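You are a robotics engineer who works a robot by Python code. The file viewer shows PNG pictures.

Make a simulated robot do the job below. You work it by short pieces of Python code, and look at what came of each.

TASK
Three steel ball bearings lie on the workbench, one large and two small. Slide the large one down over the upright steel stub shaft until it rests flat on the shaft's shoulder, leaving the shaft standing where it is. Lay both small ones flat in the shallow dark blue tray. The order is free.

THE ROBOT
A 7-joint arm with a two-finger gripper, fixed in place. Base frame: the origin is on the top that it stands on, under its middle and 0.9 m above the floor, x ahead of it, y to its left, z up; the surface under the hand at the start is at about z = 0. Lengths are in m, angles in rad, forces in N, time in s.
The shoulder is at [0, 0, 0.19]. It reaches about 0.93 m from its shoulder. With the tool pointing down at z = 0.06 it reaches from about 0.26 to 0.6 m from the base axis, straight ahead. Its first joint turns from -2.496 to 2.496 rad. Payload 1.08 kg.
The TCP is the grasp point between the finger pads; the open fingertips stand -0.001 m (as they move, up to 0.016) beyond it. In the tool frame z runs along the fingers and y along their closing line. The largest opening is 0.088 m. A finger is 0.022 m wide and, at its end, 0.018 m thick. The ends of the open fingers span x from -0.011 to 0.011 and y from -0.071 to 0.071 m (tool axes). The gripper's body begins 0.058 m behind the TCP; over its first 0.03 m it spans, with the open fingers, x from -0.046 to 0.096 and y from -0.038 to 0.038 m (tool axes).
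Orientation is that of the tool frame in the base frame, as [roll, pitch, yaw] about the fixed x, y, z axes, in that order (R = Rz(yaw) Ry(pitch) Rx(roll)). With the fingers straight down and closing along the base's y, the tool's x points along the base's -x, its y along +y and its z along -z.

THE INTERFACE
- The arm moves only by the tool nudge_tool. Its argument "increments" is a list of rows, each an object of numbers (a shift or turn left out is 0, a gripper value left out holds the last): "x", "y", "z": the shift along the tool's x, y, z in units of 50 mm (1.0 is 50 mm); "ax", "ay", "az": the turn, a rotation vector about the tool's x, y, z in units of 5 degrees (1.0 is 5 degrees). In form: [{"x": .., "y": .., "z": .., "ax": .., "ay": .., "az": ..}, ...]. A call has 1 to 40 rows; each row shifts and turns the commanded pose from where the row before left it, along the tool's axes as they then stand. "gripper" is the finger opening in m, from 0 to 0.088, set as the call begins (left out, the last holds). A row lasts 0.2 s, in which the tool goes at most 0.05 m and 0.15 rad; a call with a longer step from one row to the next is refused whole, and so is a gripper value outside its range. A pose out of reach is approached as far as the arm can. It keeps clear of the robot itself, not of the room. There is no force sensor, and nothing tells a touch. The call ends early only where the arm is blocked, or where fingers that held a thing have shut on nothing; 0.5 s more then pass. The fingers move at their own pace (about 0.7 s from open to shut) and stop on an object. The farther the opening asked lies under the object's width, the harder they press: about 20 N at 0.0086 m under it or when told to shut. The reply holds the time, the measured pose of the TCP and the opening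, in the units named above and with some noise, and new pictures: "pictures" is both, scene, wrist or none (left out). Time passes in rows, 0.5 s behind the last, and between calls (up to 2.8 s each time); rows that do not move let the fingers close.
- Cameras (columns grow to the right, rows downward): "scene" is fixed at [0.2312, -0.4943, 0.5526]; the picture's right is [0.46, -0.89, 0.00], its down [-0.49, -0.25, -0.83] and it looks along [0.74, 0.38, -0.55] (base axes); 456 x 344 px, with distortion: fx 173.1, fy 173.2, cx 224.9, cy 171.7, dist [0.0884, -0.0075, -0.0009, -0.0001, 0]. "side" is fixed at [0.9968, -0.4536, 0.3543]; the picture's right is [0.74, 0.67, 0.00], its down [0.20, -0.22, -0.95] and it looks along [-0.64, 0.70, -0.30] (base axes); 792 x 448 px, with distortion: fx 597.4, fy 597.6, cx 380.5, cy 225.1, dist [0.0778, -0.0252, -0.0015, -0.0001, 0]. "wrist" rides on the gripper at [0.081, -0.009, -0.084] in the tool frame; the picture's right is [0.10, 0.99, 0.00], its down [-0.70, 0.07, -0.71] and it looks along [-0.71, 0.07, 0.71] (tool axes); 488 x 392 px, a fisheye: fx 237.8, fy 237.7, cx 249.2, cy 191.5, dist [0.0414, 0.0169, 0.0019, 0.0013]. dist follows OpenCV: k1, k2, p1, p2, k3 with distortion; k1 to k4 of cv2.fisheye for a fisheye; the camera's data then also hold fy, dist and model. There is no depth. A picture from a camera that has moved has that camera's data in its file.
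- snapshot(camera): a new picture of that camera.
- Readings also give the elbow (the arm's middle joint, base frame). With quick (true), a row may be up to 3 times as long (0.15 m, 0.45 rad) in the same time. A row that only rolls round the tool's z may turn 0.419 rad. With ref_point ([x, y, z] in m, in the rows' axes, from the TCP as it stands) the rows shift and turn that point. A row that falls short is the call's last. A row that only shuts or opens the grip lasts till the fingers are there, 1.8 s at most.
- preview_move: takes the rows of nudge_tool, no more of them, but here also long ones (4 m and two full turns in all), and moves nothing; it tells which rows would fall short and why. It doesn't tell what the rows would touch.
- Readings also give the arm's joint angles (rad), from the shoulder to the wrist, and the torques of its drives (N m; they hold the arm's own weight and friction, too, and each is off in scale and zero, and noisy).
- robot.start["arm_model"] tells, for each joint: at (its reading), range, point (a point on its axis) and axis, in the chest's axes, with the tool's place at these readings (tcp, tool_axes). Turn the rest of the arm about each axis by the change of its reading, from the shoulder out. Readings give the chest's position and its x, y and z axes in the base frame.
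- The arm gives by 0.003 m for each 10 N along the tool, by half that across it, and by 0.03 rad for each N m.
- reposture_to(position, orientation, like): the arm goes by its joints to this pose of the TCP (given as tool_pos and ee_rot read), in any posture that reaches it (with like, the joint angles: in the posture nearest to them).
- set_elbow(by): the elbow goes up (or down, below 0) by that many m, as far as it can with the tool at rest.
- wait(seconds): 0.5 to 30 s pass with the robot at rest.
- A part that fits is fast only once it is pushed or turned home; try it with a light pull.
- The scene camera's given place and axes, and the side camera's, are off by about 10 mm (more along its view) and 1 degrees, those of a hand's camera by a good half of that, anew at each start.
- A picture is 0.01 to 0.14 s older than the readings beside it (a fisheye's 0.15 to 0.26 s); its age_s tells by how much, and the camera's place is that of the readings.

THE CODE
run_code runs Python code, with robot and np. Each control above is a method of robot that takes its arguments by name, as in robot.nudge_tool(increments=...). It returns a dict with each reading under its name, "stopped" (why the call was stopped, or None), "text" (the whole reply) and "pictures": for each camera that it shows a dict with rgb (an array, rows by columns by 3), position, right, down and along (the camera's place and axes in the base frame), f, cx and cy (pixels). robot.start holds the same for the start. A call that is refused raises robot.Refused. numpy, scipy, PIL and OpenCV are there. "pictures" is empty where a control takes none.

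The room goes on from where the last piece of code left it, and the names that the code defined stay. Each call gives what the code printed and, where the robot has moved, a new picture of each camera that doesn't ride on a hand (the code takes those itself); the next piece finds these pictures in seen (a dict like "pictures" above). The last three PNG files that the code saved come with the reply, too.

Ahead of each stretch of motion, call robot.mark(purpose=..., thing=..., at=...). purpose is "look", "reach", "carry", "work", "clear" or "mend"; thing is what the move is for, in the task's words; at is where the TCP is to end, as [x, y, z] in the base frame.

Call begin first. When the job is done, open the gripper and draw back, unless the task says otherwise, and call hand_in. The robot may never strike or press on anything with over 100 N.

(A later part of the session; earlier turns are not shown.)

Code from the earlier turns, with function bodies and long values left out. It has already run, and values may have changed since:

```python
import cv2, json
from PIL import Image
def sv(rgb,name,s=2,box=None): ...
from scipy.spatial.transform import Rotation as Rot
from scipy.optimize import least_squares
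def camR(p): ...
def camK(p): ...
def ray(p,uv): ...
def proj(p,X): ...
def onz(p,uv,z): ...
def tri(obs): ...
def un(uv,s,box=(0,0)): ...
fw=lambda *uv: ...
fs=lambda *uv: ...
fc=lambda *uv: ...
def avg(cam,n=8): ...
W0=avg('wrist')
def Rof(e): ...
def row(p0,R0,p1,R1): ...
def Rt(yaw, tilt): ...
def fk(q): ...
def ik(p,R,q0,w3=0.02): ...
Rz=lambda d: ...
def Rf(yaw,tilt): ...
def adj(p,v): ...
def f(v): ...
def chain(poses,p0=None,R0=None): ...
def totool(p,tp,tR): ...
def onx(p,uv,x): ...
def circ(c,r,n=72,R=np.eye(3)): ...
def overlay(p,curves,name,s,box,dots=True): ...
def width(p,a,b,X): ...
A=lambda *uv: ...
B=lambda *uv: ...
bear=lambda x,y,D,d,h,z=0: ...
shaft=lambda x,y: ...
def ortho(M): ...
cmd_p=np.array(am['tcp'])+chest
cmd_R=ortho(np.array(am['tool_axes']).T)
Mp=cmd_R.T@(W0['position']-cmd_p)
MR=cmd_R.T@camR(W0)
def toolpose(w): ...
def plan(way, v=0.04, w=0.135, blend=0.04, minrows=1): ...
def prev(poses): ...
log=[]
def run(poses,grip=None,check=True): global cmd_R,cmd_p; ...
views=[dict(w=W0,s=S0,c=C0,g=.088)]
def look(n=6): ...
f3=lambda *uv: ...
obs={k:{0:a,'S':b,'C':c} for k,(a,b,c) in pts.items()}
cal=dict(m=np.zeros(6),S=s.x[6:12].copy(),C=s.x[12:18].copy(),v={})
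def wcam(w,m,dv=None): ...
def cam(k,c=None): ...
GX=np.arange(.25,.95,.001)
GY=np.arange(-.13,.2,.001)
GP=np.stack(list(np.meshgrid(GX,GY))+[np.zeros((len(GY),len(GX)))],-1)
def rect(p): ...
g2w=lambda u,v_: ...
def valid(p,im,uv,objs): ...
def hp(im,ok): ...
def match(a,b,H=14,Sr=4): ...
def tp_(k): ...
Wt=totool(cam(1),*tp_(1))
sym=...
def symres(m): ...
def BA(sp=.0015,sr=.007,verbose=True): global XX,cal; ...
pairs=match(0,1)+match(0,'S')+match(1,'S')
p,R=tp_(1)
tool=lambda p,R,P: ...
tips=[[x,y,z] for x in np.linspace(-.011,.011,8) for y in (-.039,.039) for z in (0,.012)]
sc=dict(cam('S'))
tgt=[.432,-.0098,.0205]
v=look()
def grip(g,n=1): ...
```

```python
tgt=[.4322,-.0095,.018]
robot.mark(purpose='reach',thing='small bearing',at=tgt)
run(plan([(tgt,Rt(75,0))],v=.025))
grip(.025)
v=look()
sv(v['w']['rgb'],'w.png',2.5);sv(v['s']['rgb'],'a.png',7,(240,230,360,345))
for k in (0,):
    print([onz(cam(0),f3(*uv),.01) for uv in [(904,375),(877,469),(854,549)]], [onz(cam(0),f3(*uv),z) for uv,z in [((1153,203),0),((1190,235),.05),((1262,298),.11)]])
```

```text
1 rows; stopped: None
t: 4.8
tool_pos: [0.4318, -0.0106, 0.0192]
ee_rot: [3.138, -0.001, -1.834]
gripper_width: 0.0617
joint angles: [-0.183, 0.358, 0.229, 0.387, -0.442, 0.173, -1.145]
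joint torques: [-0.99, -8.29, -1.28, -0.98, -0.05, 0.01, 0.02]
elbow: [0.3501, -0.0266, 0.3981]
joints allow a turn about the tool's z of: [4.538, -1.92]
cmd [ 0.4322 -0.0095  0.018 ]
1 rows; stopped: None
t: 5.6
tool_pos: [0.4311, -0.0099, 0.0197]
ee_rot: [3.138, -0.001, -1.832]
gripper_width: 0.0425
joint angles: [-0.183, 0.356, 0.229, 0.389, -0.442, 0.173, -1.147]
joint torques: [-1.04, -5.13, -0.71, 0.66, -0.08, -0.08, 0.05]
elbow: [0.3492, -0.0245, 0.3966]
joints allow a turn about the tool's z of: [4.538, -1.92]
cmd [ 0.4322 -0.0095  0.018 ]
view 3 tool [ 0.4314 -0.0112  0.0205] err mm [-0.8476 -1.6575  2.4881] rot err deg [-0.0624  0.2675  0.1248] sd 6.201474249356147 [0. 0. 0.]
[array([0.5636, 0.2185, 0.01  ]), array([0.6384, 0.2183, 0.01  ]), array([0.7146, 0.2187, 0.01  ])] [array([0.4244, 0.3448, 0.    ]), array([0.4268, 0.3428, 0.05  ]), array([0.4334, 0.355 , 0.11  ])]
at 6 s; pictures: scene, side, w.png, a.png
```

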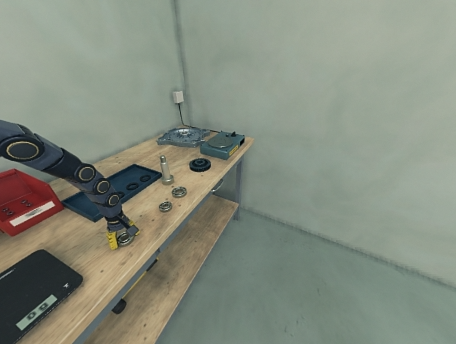

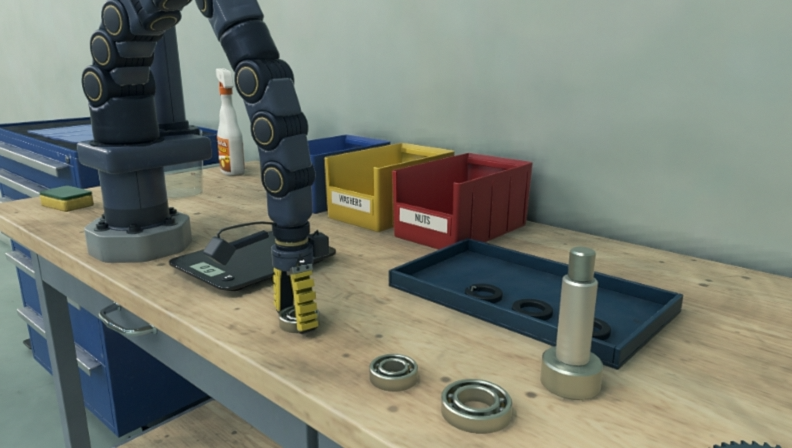

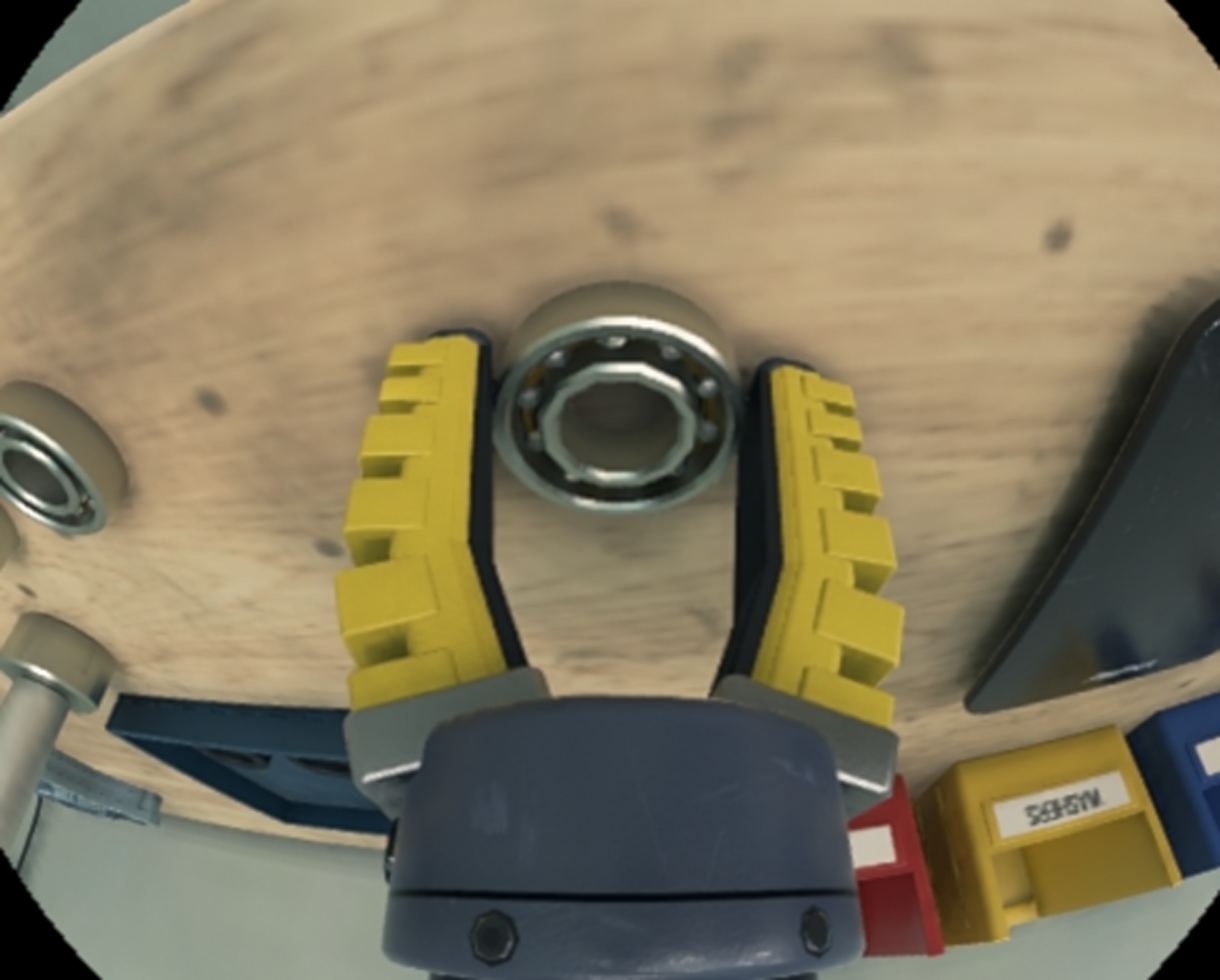

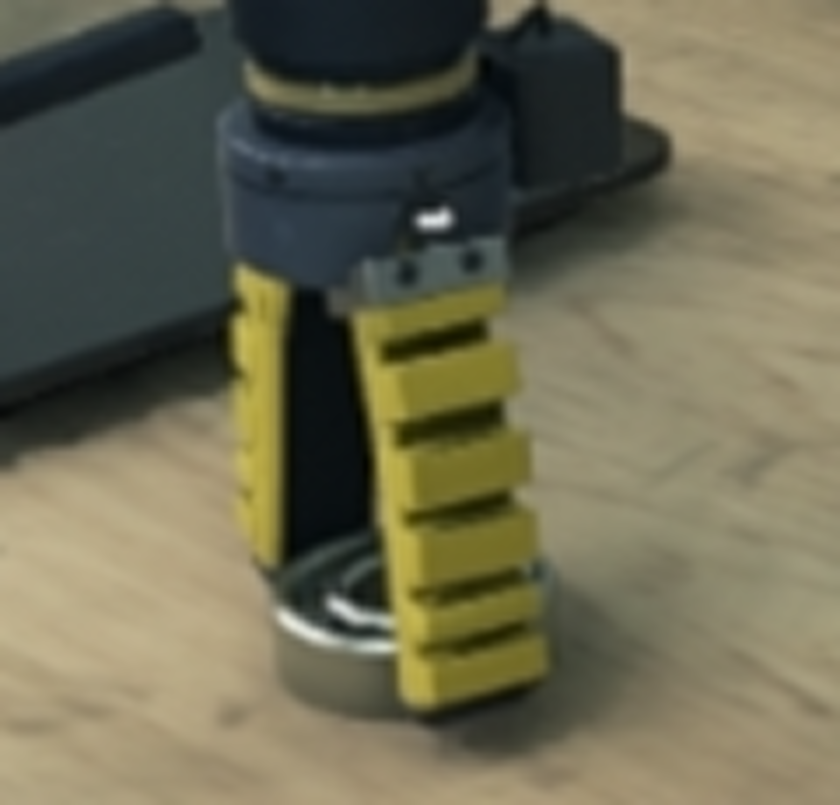

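```python
tgt=[.49,.23,.032]
robot.mark(purpose='carry',thing='small bearing',at=tgt)
run(plan([([.433,-.005,.08],Rt(80,0)),([.49,.225,.08],Rt(137,0)),(tgt,Rt(140,0))],v=.035,blend=.04))
v=look()
sv(v['w']['rgb'],'w.png',2.5);sv(v['s']['rgb'],'a.png',6,(380,190,540,330))
```

```text
13 rows; stopped: stopped in row 5: the held thing left the tool; the commanded pose is now the measured one
t: 6.9
tool_pos: [0.4466, 0.0511, 0.0807]
ee_rot: [3.139, -0.005, -1.509]
gripper_width: 0.0263
joint angles: [-0.335, 0.314, 0.232, 0.37, -0.421, 0.237, -1.356]
joint torques: [-0.44, -8.77, -1.25, -1.28, -0.04, -0.08, 0.03]
elbow: [0.3404, 0.0219, 0.4436]
joints allow a turn about the tool's z of: [4.712, -1.571]
stopped in row 5: the held thing left the tool; the commanded pose is now the measured one
cmd [0.49  0.23  0.032]
view 4 tool [0.4466 0.0509 0.0808] err mm [ -43.4477 -179.1366   48.7664] rot err deg [ -0.4487   0.0689 -46.3377] sd 5.207743766434885 [0. 0. 0.]
at 7 s; pictures: scene, side, w.png, a.png
```

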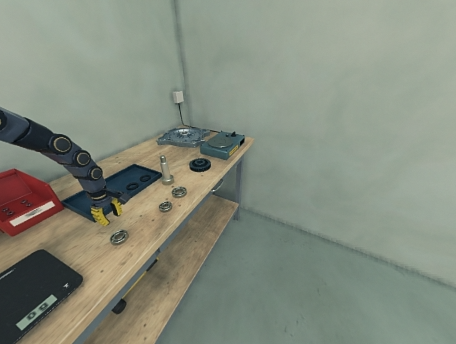

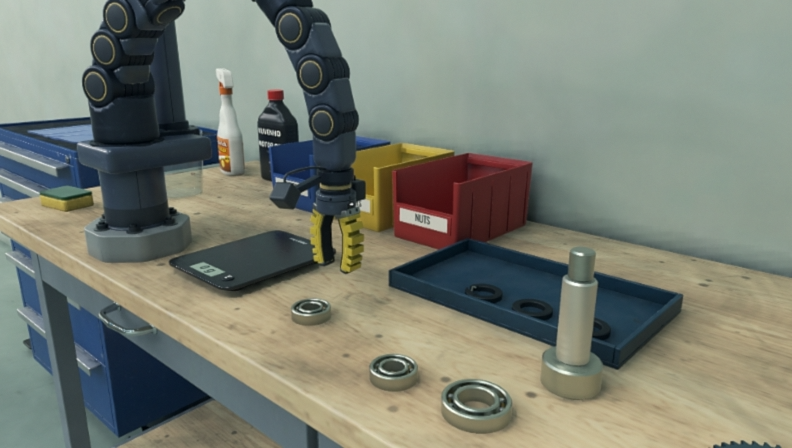

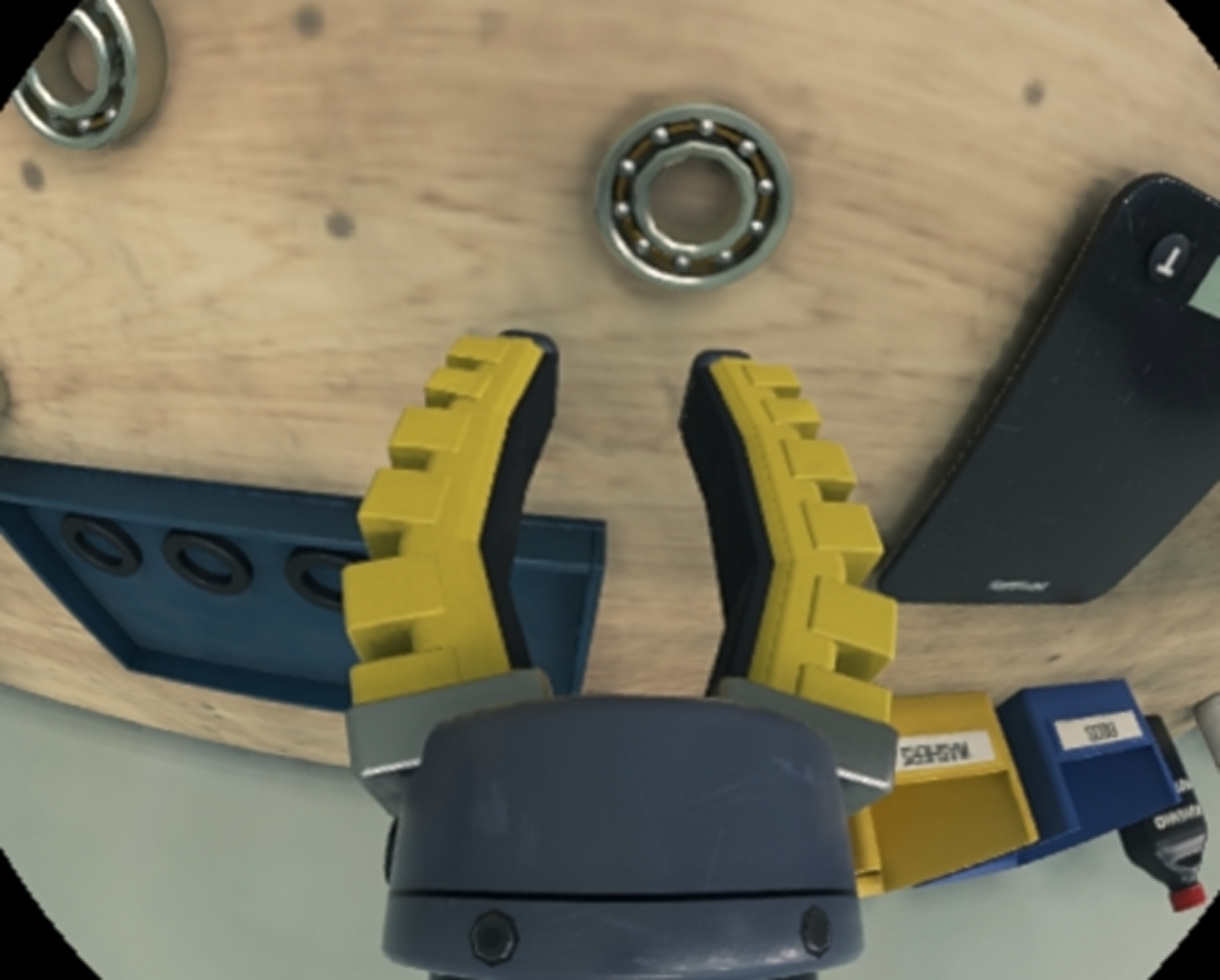

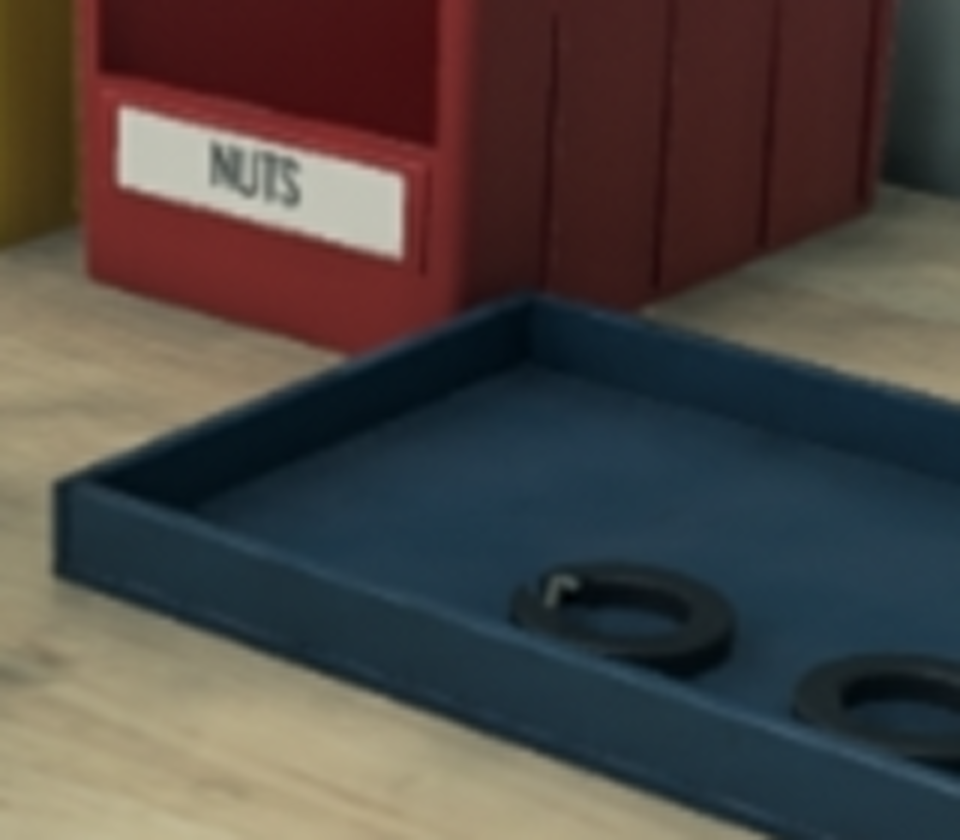

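```python
cmd_p,cmd_R=toolpose(views[4]['w'])
for k in (2,3,4): cal['v'][k]=cal['v'][1].copy()
def crop(p,box,s): return cv2.resize(np.clip(p['rgb'][box[1]:box[3],box[0]:box[2]],0,255).astype(np.uint8),None,fx=s,fy=s,interpolation=cv2.INTER_CUBIC)
def planeview(k,x=.011,res=.00016,y0=-.06,y1=.06):
    Wt=totool(cam(k),*tp_(k));Y=np.arange(y0,y1,res);Z=np.arange(.025,-.085,-res)
    YY,ZZ=np.meshgrid(Y,Z);P=np.stack([0*YY+x,YY,ZZ],-1);uv=proj(Wt,P.reshape(-1,3)).reshape(len(Z),len(Y),2).astype(np.float32)
    im=cv2.remap(views[k]['w']['rgb'].astype(np.float32),uv[...,0],uv[...,1],cv2.INTER_CUBIC);im=(255*(np.clip(im,0,255)/255)**.65).astype(np.uint8)
    for y in np.arange(-.08,.081,.01):
        for z in np.arange(-.08,.021,.01): cv2.circle(im,(int((y-y0)/res),int((.025-z)/res)),3 if abs(z)<1e-6 else 1,(255,0,0),-1)
    return im
Image.fromarray(np.vstack([np.hstack([planeview(0,y0=-.08,y1=.04),planeview(2)]),np.hstack([planeview(3),planeview(4)])])).save('a.png')
Image.fromarray(np.hstack([(255*(crop(views[k]['s'],(265,260,335,340),10)/255)**.7).astype(np.uint8) for k in (2,3)])).save('b.png')
Image.fromarray(np.hstack([crop(views[k]['c'],(95,205,150,260),12) for k in (2,3)])).save('c.png')
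```

```text
at 7 s; pictures: a.png, b.png, c.png
```

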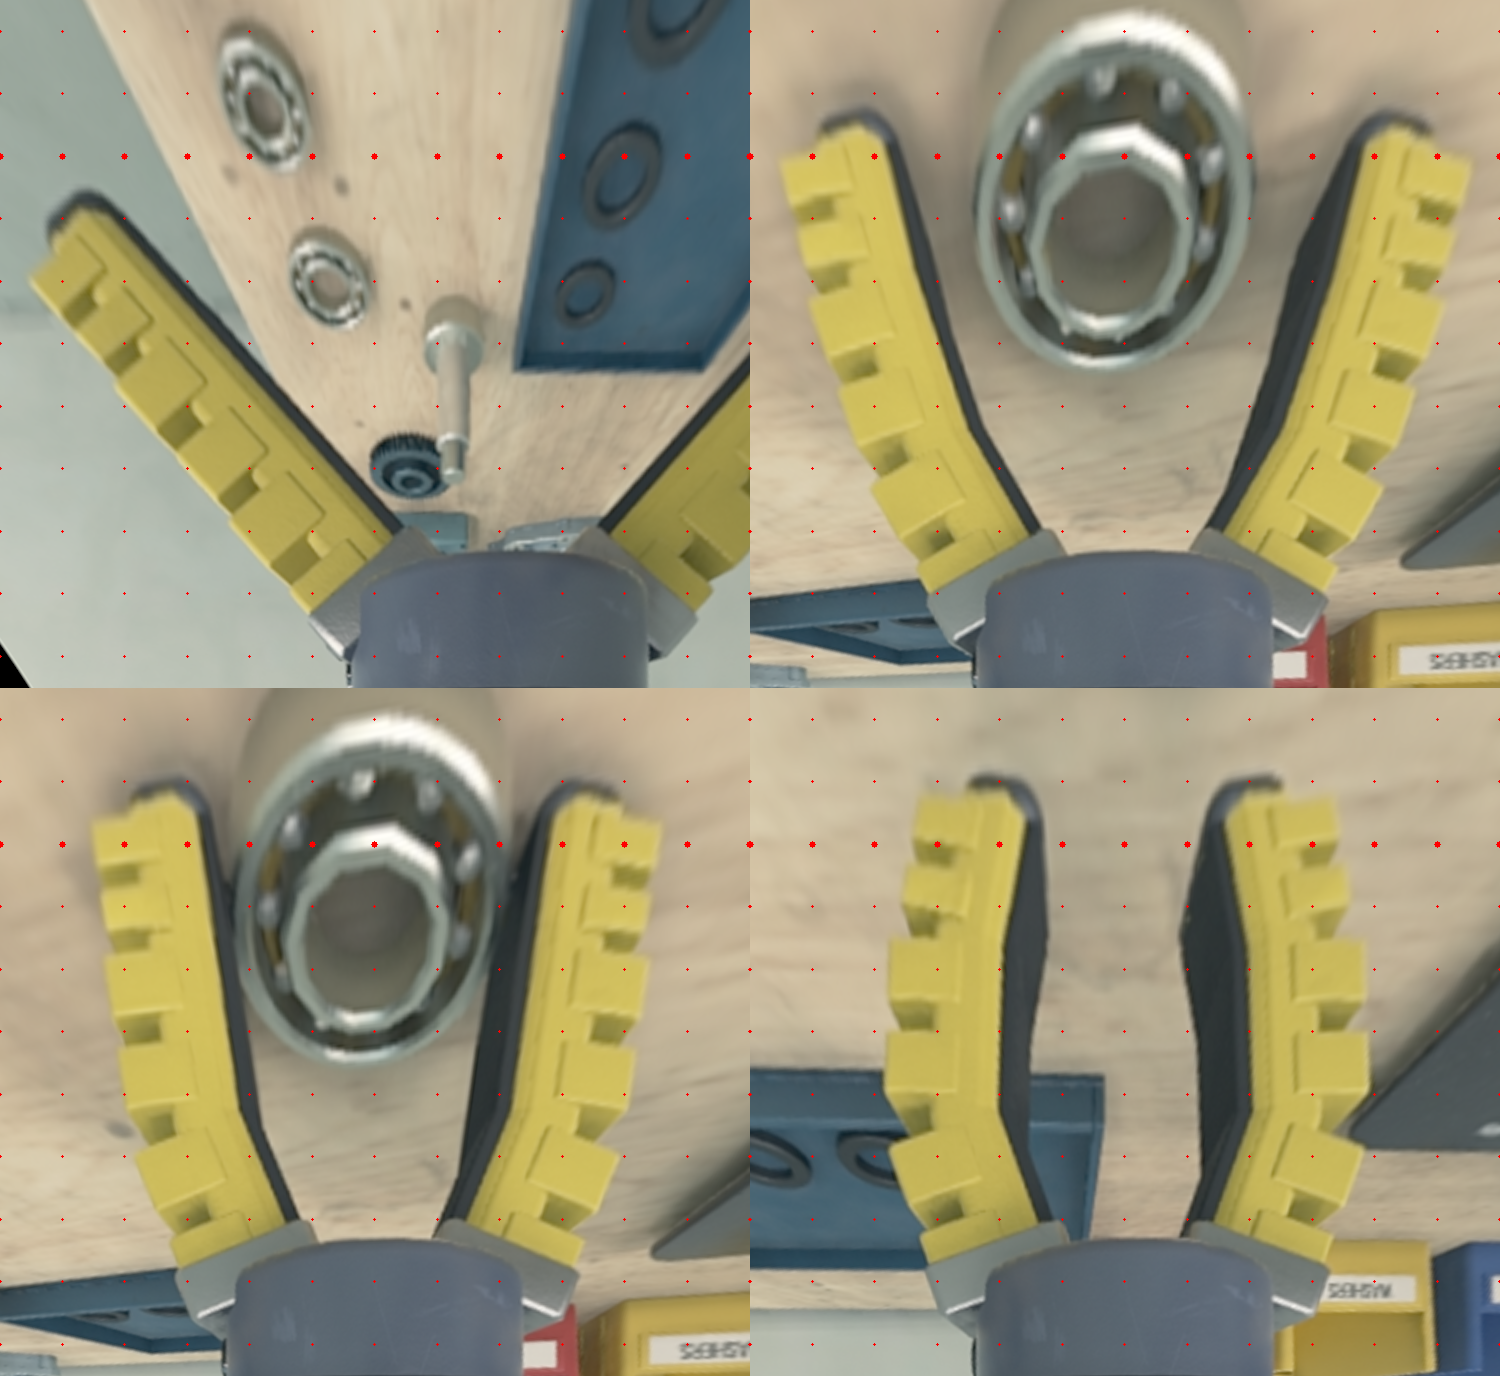

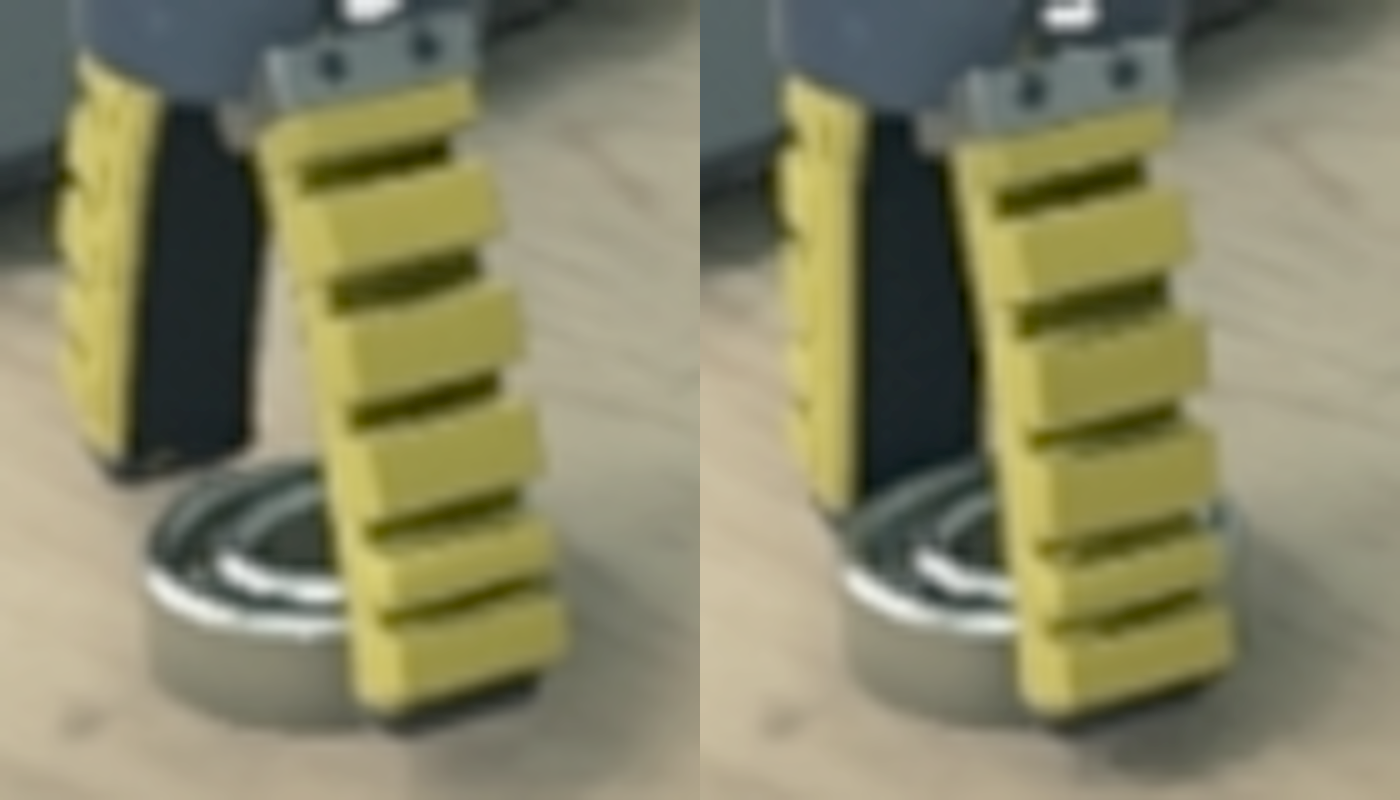

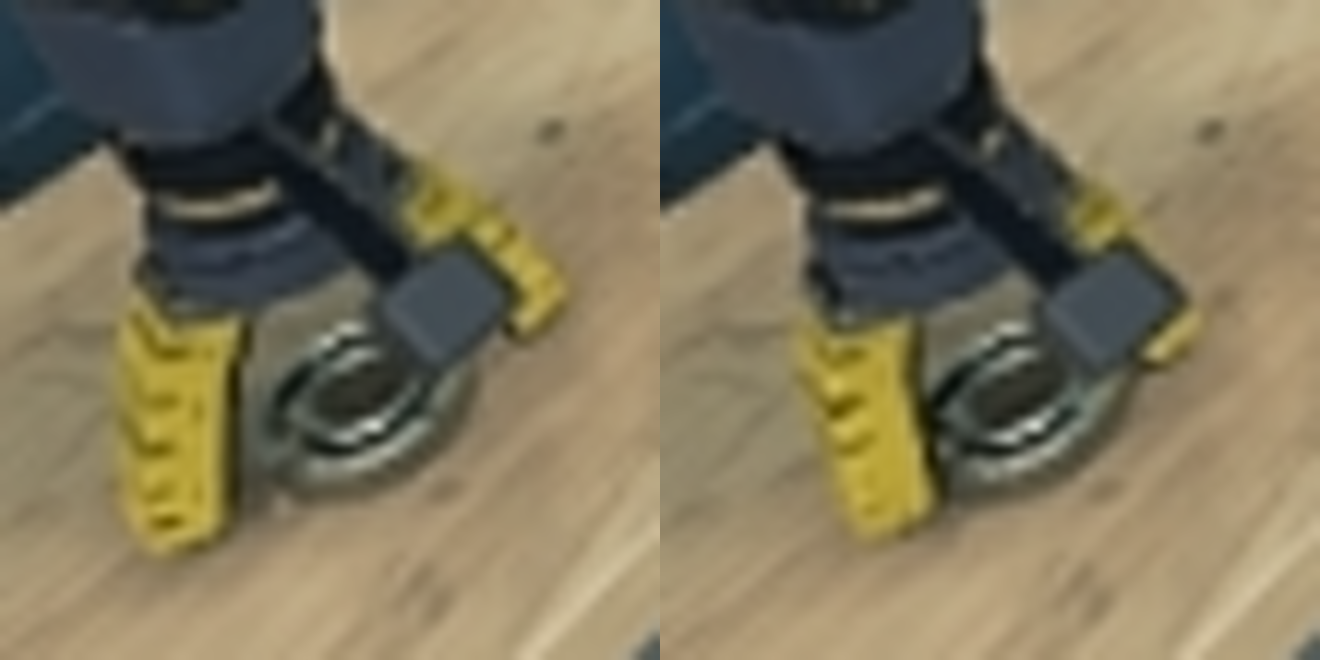

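```python
extra=[(.425,.018,.034,.016)]
_valid=valid
def valid(p,im,uv,objs): return _valid(p,im,uv,objs+extra)
pairs=match(0,'S')+match(1,'S')+match(2,'S')+match(3,'S')+match(4,'S')+match(0,1)
BA()
def gray(p): return p['rgb'].astype(np.float32).mean(2)
def samp(img,uv): 
    uv=np.asarray(uv,np.float32);return cv2.remap(img,uv[...,0],uv[...,1],cv2.INTER_CUBIC)
def topview(p,c,half=.04,res=.0001,R=np.eye(3),rings=()):
    a=np.arange(-half,half,res);U,V=np.meshgrid(a,a);P=np.array(c)+np.stack([V,U,0*U],-1).reshape(-1,3)@R.T
    im=np.clip(samp(p['rgb'].astype(np.float32),proj(p,P).reshape(len(a),len(a),2)),0,255).astype(np.uint8)
    for r in rings:
        for t in np.arange(0,2*np.pi,.06): cv2.circle(im,(int(round((half+r*np.cos(t))/res)),int(round((half+r*np.sin(t))/res))),1,(255,0,0),-1)
    return im   # rows: +x, columns: +y
c=onz(cam(4),fw(694,196),.015);print(c)
Image.fromarray(topview(cam(4),c,rings=(.026,.0125))).save('a.png')
def scam(k):
    q=dict(cam('S'));q['rgb']=views[k]['s']['rgb'];return q
overlay(scam(4),bear(c[0],c[1],.052,.025,.015),'b.png',12,(280,290,340,335));
```

```text
0 S 150 [-0.0089 -0.019 ] [0.1417 0.1218]
1 S 86 [ 0.026  -0.0368] [0.1223 0.0633]
2 S 3 [-3.1008 -1.6149] [0.2506 0.2942]
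3 S 5 [-0.7624 -1.6086] [2.4593 1.2209]
0 1 102 [0.0108 0.0133] [0.0935 0.0995]
cost 50.00020647345928 1552
m [-0.0078  0.0009 -0.004  -0.0037 -0.0042 -0.008 ] sd [0.0017 0.0004 0.0014 0.0028 0.0042 0.0029]
S [-0.006   0.0098 -0.0012 -0.0002  0.0045  0.0155] z -1.0247006475909482e-06
0 [-0.0002 -0.0011  0.0011  0.0038  0.0017  0.0067]
1 [ 0.001   0.001   0.0024  0.0006 -0.0006 -0.0171]
2 [-0.001  -0.0006 -0.0008  0.0005  0.0011 -0.0012]
3 [ 0.      0.0005 -0.0023  0.0025 -0.0019  0.0024]
4 [-0.  0. -0.  0.  0.  0.]
{'s1': array([ 0.4326, -0.0068,  0.0117]), 's2': array([ 0.6067, -0.0183,  0.0126]), 'L': array([ 0.7056, -0.0059,  0.0143]), 'top': array([0.751 , 0.1009, 0.1497]), 'trayA': array([0.4347, 0.1596, 0.0247]), 'trayC': array([0.7743, 0.3642, 0.0238])}
[0.4314 0.0249 0.015 ]
at 7 s; pictures: a.png, b.png
```

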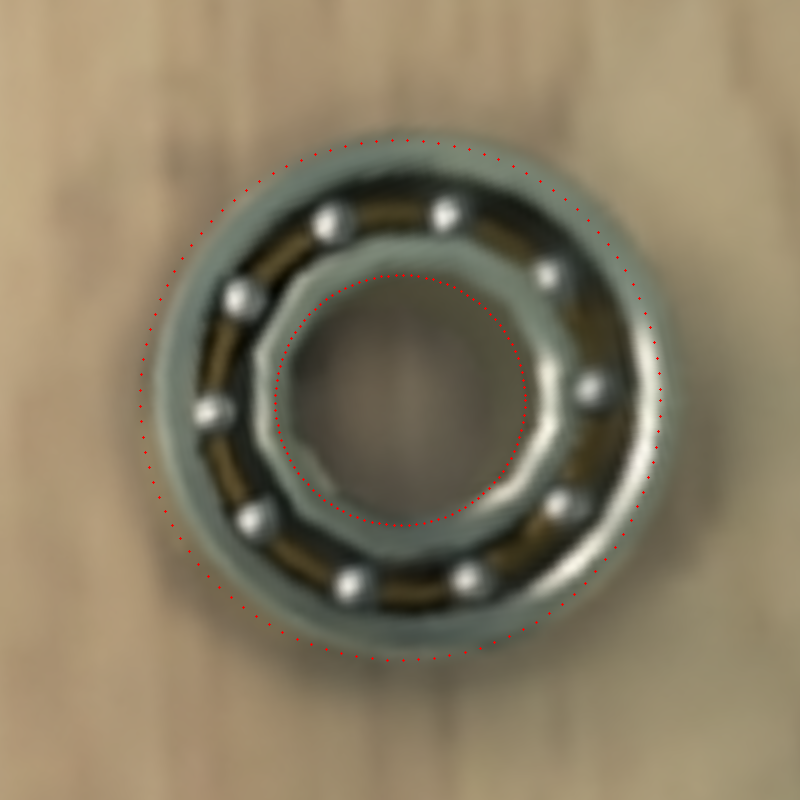

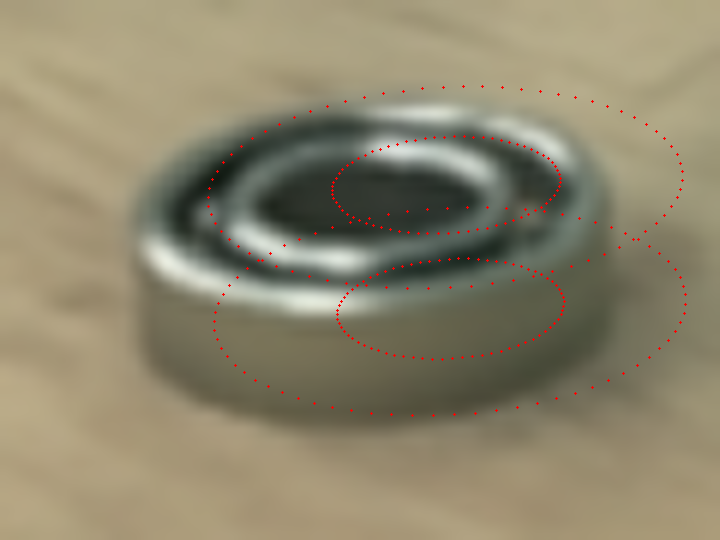

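```python
for k in (2,3,4): cal['v'][k]=cal['v'][1].copy()
pairs=match(0,'S')+match(1,'S')+match(2,'S',Sr=14)+match(3,'S',Sr=14)+match(4,'S',Sr=14)+match(0,1)
BA(.005,.012,False)
pairs=match(0,'S')+match(1,'S')+match(2,'S')+match(3,'S')+match(4,'S')+match(0,1)+match(1,4)+match(1,2)
BA(.005,.012)
ims=[];boxes={}
for k in range(5):
    p,R=tp_(k);u=proj(cam('S'),tool(p,R,[0,0,-.05])).astype(int);b=(u[0]-35,max(u[1]-55,0),u[0]+35,max(u[1]-55,0)+120);boxes[k]=b
    ims.append(overlay(scam(k),[tool(p,R,[[0,0,z] for z in np.arange(-.12,.011,.01)]),tool(p,R,circ([0,0,-.09],.0245,36)),tool(p,R,circ([0,0,-.07],.0245,36))],None,7,b))
Image.fromarray(np.hstack(ims[:3])).save('a.png');Image.fromarray(np.hstack(ims[3:])).save('b.png');print(boxes)
```

```text
0 S 147 [-0.0053 -0.0242] [0.1274 0.0824]
1 S 87 [-0.0049 -0.0235] [0.1144 0.0657]
2 S 63 [-5.8699 -3.4638] [4.8775 2.5364]
3 S 69 [-5.441  -3.1557] [5.5116 2.9142]
4 S 39 [ -3.4223 -11.7726] [1.8002 1.6562]
0 1 104 [0.025  0.0093] [0.0998 0.1076]
0 S 150 [-0.0298 -0.0101] [0.1534 0.1035]
1 S 86 [ 0.0081 -0.0248] [0.1272 0.0595]
2 S 65 [ 0.0261 -0.0053] [0.1279 0.0731]
3 S 74 [ 0.0333 -0.0103] [0.1143 0.0734]
4 S 76 [0.1927 0.0723] [0.2101 0.1153]
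0 1 102 [0.0143 0.009 ] [0.0941 0.0931]
1 4 36 [-0.3325 -0.1213] [0.2138 0.117 ]
1 2 82 [-0.0178 -0.0116] [0.1707 0.0888]
cost 56.29522552182159 2852
m [-0.0046  0.0005 -0.0043 -0.0038 -0.0034 -0.0083] sd [0.003  0.0006 0.0024 0.0029 0.0045 0.0028]
S [-0.0016  0.0067  0.002  -0.0007  0.0042  0.0168] z -1.8053529359168528e-06
0 [ 0.0017 -0.0011  0.0042  0.0058  0.0011  0.008 ]
1 [ 0.0007  0.0032  0.0033  0.0015 -0.0013 -0.0163]
2 [-0.0013  0.0012 -0.001   0.0023  0.0003  0.0076]
3 [-0.0003  0.0025 -0.0022  0.0016 -0.0014  0.0064]
4 [-0.0034 -0.0068  0.      0.0026 -0.0026 -0.0334]
{'s1': array([ 0.432 , -0.0073,  0.0118]), 's2': array([ 0.6074, -0.0186,  0.0127]), 'L': array([ 0.7072, -0.006 ,  0.0144]), 'top': array([0.7528, 0.1015, 0.151 ]), 'trayA': array([0.434 , 0.1604, 0.0249]), 'trayC': array([0.776 , 0.3672, 0.024 ])}
{0: (np.int64(321), 0, np.int64(391), 120), 1: (np.int64(255), np.int64(175), np.int64(325), np.int64(295)), 2: (np.int64(260), np.int64(218), np.int64(330), np.int64(338)), 3: (np.int64(260), np.int64(219), np.int64(330), np.int64(339)), 4: (np.int64(296), np.int64(165), np.int64(366), np.int64(285))}
at 7 s; pictures: a.png, b.png
```

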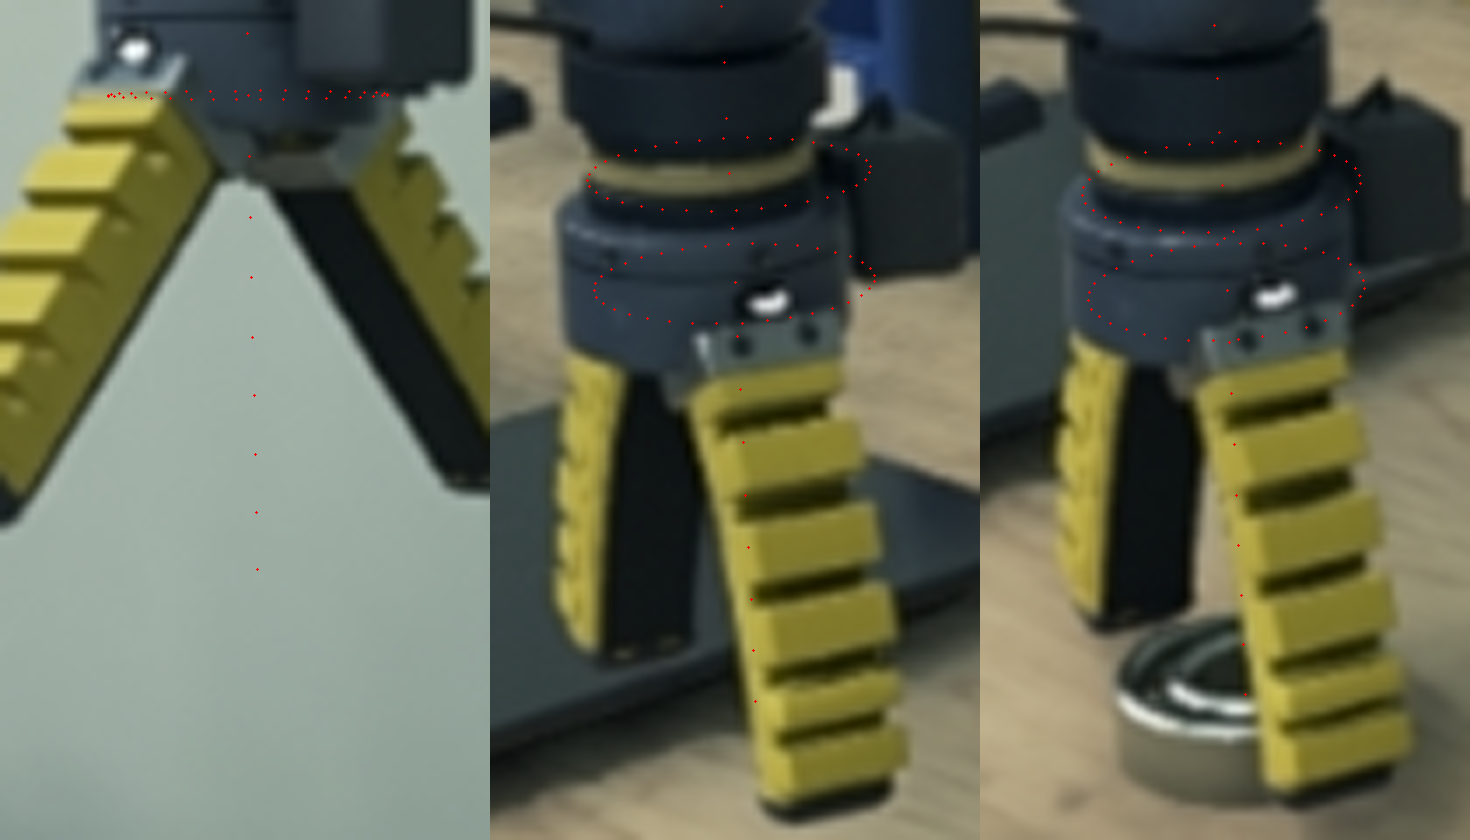

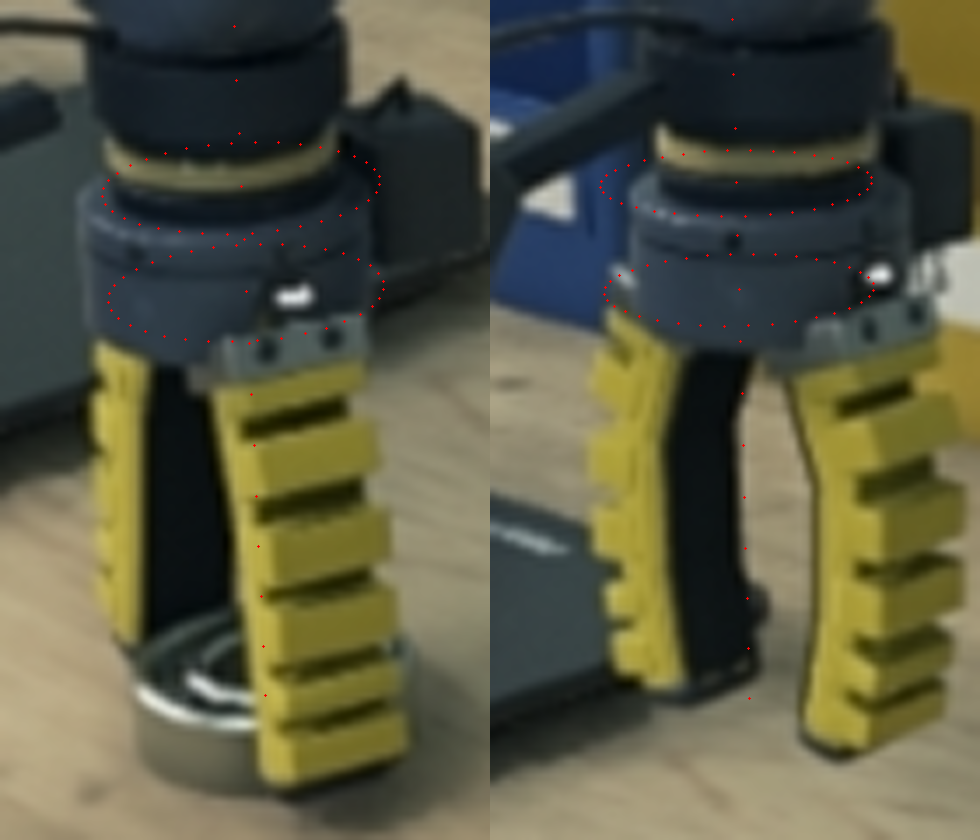

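```python
ps=[robot.snapshot(camera='wrist')['pictures']['wrist'] for _ in range(6)]
print([(q['age_s'],round(q['rgb'].mean(),1)) for q in ps])
print([np.abs(ps[i]['rgb'].astype(float)-ps[i+1]['rgb']).mean().round(2) for i in range(5)])
v=look()
pairs=match(0,'S')+match(5,'S',Sr=10)
keep=obs;obs={k:{c:u for c,u in o.items() if c!=1} for k,o in obs.items() if k!='k6'}
BA(.001,.003)
ims=[]
for k in (0,5):
    p,R=tp_(k);u=proj(cam('S'),tool(p,R,[0,0,-.05])).astype(int);b=(u[0]-50,max(u[1]-55,0),u[0]+50,max(u[1]-55,0)+120);boxes[k]=b
    ims.append(overlay(scam(k),[tool(p,R,[[0,0,z] for z in np.arange(-.12,.011,.01)]),tool(p,R,circ([0,0,-.09],.0245,36)),tool(p,R,circ([0,0,-.07],.0245,36))],None,7,b))
Image.fromarray(np.hstack(ims)).save('a.png')
Image.fromarray(np.hstack([planeview(4),planeview(5)])).save('b.png')
sv(np.hstack([ps[0]['rgb'],ps[1]['rgb']]),'c.png',1.5)
```

```text
[(0.218, np.float64(113.5)), (0.218, np.float64(116.7)), (0.218, np.float64(110.3)), (0.218, np.float64(104.6)), (0.218, np.float64(109.0)), (0.218, np.float64(110.1))]
[np.float64(3.22), np.float64(6.38), np.float64(5.73), np.float64(4.4), np.float64(1.28)]
view 5 tool [0.4466 0.0509 0.0808] err mm [0. 0. 0.] rot err deg [0. 0. 0.] sd 4.863844240287594 [0. 0. 0.]
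0 S 148 [-0.0124 -0.0134] [0.1492 0.1136]
5 S 41 [-2.9037 -6.3803] [1.5633 2.8889]
cost 105.72600246742049 909
m [-0.0055  0.0007 -0.0016 -0.0073 -0.0035 -0.0075] sd [0.0012 0.0004 0.0015 0.0022 0.0027 0.003 ]
S [-0.0049  0.0229 -0.0037 -0.0003  0.0044  0.0263] z 1.2601295555597085e-07
0 [ 0.0017  0.0019  0.0007  0.0011 -0.0001  0.017 ]
1 [-0. -0.  0.  0. -0.  0.]
2 [-0. -0.  0.  0.  0. -0.]
3 [-0.  0.  0.  0. -0. -0.]
4 [ 0. -0.  0.  0. -0. -0.]
5 [-0.0018 -0.0022 -0.0006  0.0004 -0.0001 -0.0191]
{'s1': array([ 0.4324, -0.0017,  0.0126]), 's2': array([ 0.6056, -0.0116,  0.0129]), 'L': array([0.7042, 0.0008, 0.0143]), 'top': array([0.7481, 0.1071, 0.1488]), 'trayA': array([0.4332, 0.1624, 0.0245]), 'trayC': array([0.7685, 0.3687, 0.0239])}
at 7 s; pictures: a.png, b.png, c.png
```

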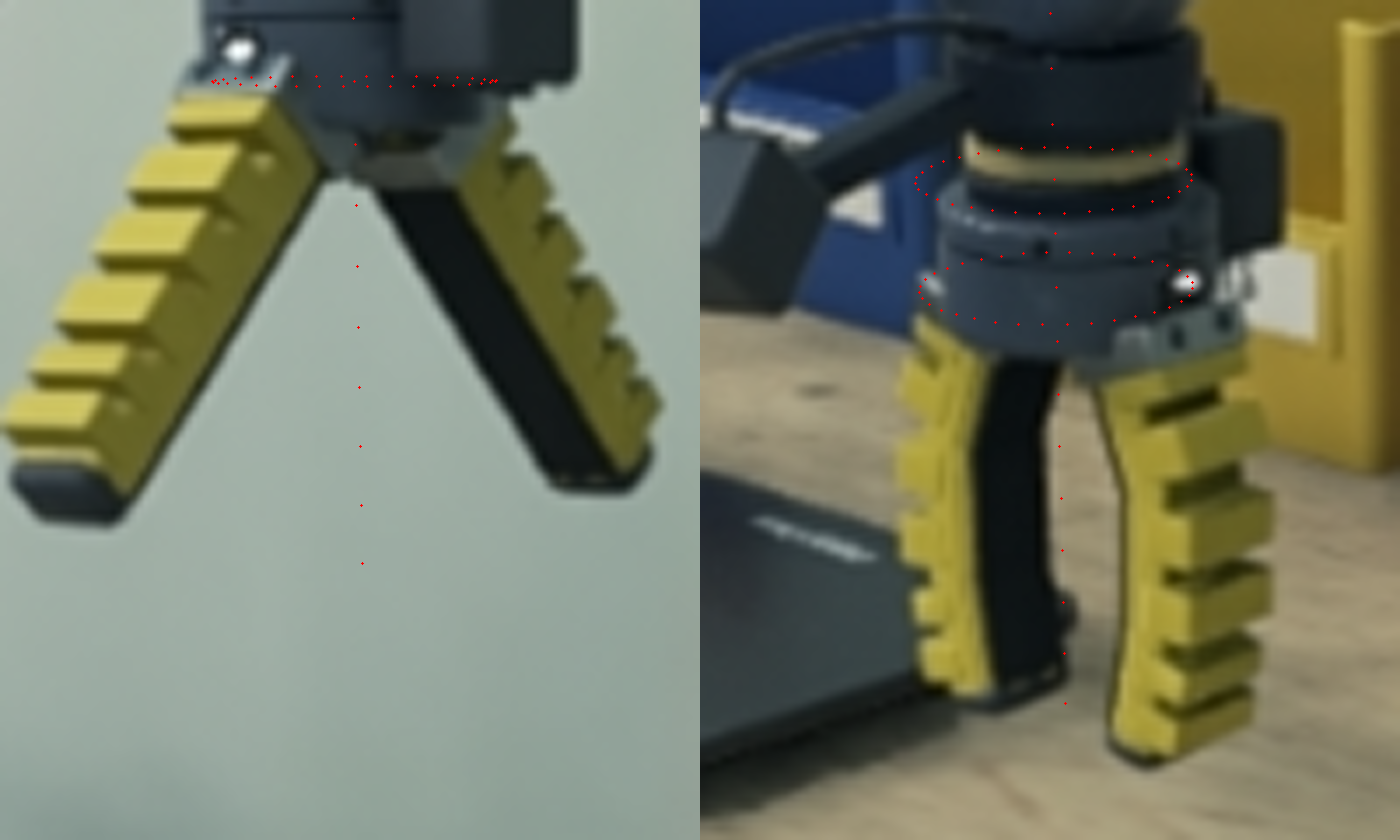

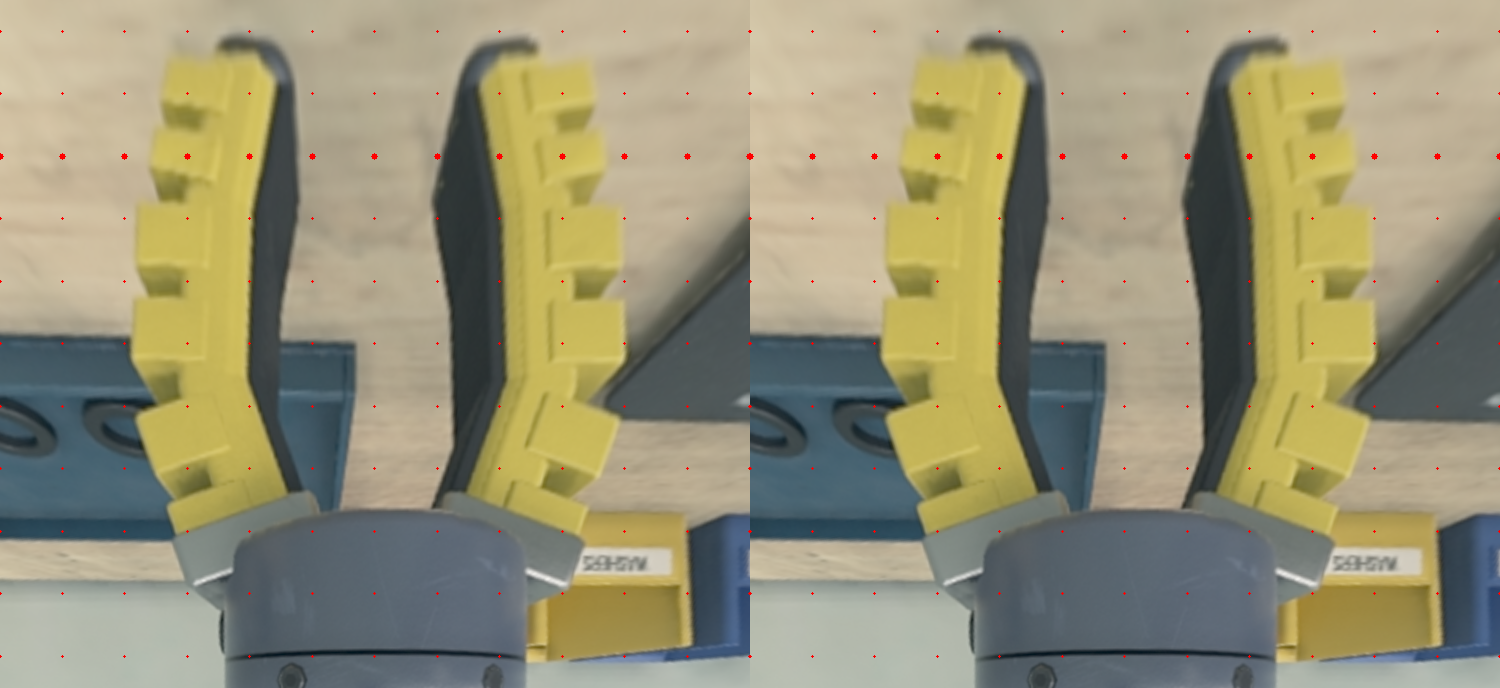

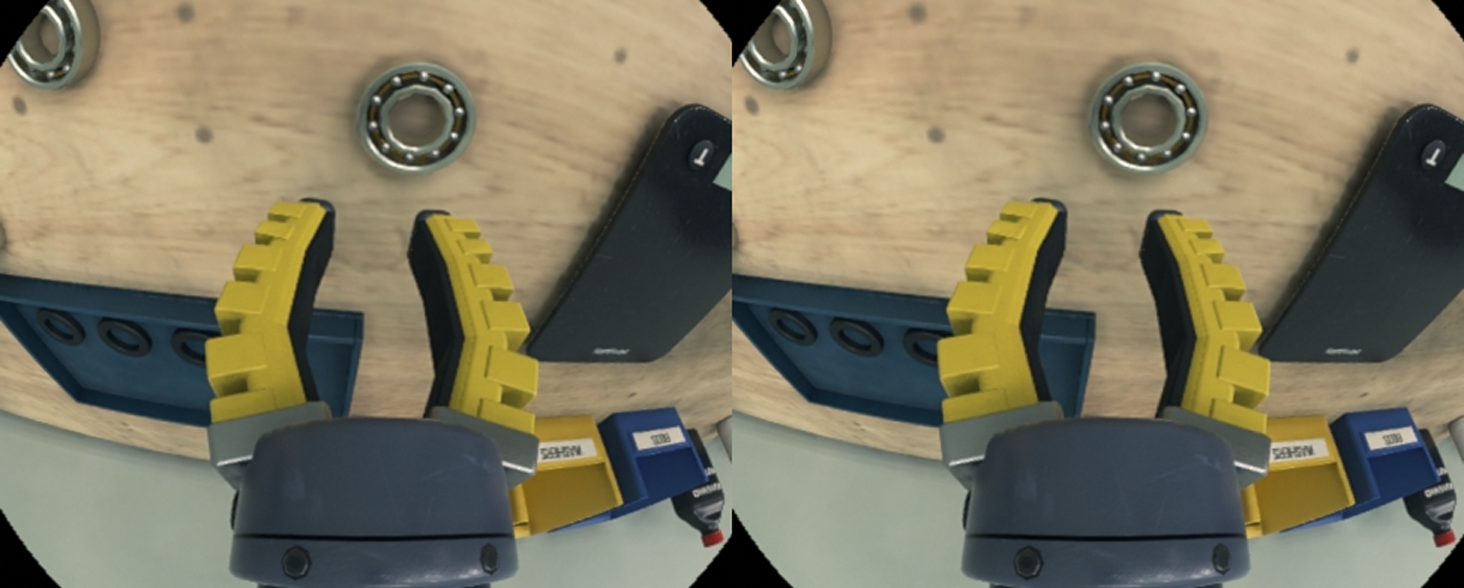

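```python
def settle(t=.5):
    r=robot.wait(seconds=t);log.append(r);print('settled',r['t'],r['tool_pos'],r['gripper_width'],r['joint torques'])
settle()
views.pop();cal['v'].pop(5)
v=look()
cal['S']=np.array([-0.0016,0.0067,0.002,-0.0007,0.0042,0.0168]);cal['m']=np.array([-0.0046,0.0005,-0.0043,-0.0038,-0.0034,-0.0083]);cal['v']={0:np.array([0.0017,-0.0011,0.0042,0.0058,0.0011,0.008])}
pairs=match(0,'S')+match(5,'S',Sr=12)
BA(.003,.01,False)
pairs=match(0,'S')+match(5,'S')+match(0,5)
BA(.001,.003)
ims=[]
for k in (0,5):
    p,R=tp_(k);u=proj(cam('S'),tool(p,R,[0,0,-.05])).astype(int);b=(u[0]-50,max(u[1]-55,0),u[0]+50,max(u[1]-55,0)+120);boxes[k]=b
    ims.append(overlay(scam(k),[tool(p,R,[[0,0,z] for z in np.arange(-.12,.011,.01)]),tool(p,R,circ([0,0,-.09],.0245,36)),tool(p,R,circ([0,0,-.07],.0245,36))],None,7,b))
Image.fromarray(np.hstack(ims)).save('a.png');print(boxes[0],boxes[5])
sv(v['w']['rgb'],'w.png',2.5)
```

```text
settled 7.4 [0.4466, 0.0511, 0.0807] 0.0263 [-0.9, -8.25, -1.37, -1.13, -0.1, -0.01, 0.04]
view 5 tool [0.4466 0.0508 0.0808] err mm [ 0.0256 -0.0559  0.0376] rot err deg [ 0.0301 -0.0174 -0.0001] sd 5.432624630321701 [0. 0. 0.]
0 S 142 [ 0.112  -0.0121] [0.159  0.0963]
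5 S 63 [-2.9308  3.4012] [1.0454 0.4081]
0 S 148 [-0.0053 -0.0176] [0.1119 0.0918]
5 S 75 [-0.0084  0.0202] [0.1235 0.0999]
0 5 84 [-0.0078 -0.0034] [0.1221 0.2027]
cost 34.41058176556381 1381
m [-0.009   0.001  -0.0018 -0.0036 -0.0041 -0.0086] sd [0.0012 0.0004 0.0015 0.002  0.0025 0.0028]
S [-0.0097  0.0096 -0.0033  0.0003  0.0047  0.0107] z 1.9576360184677565e-07
0 [ 0.0001 -0.0004  0.001   0.0011 -0.0001  0.0008]
1 [-0.  0.  0. -0.  0. -0.]
2 [ 0.  0.  0. -0.  0. -0.]
3 [-0. -0. -0.  0. -0.  0.]
4 [ 0.  0. -0.  0. -0.  0.]
5 [-0.0001  0.0002 -0.001   0.0003 -0.0007 -0.0017]
{'s1': array([ 0.4331, -0.0052,  0.0126]), 's2': array([ 0.6065, -0.0178,  0.013 ]), 'L': array([ 0.7054, -0.0069,  0.0143]), 'top': array([0.7509, 0.0995, 0.1488]), 'trayA': array([0.4365, 0.1593, 0.0247]), 'trayC': array([0.7754, 0.3612, 0.0237])}
(np.int64(304), 0, np.int64(404), 120) (np.int64(286), np.int64(164), np.int64(386), np.int64(284))
at 7 s; pictures: scene, side, a.png, w.png
```

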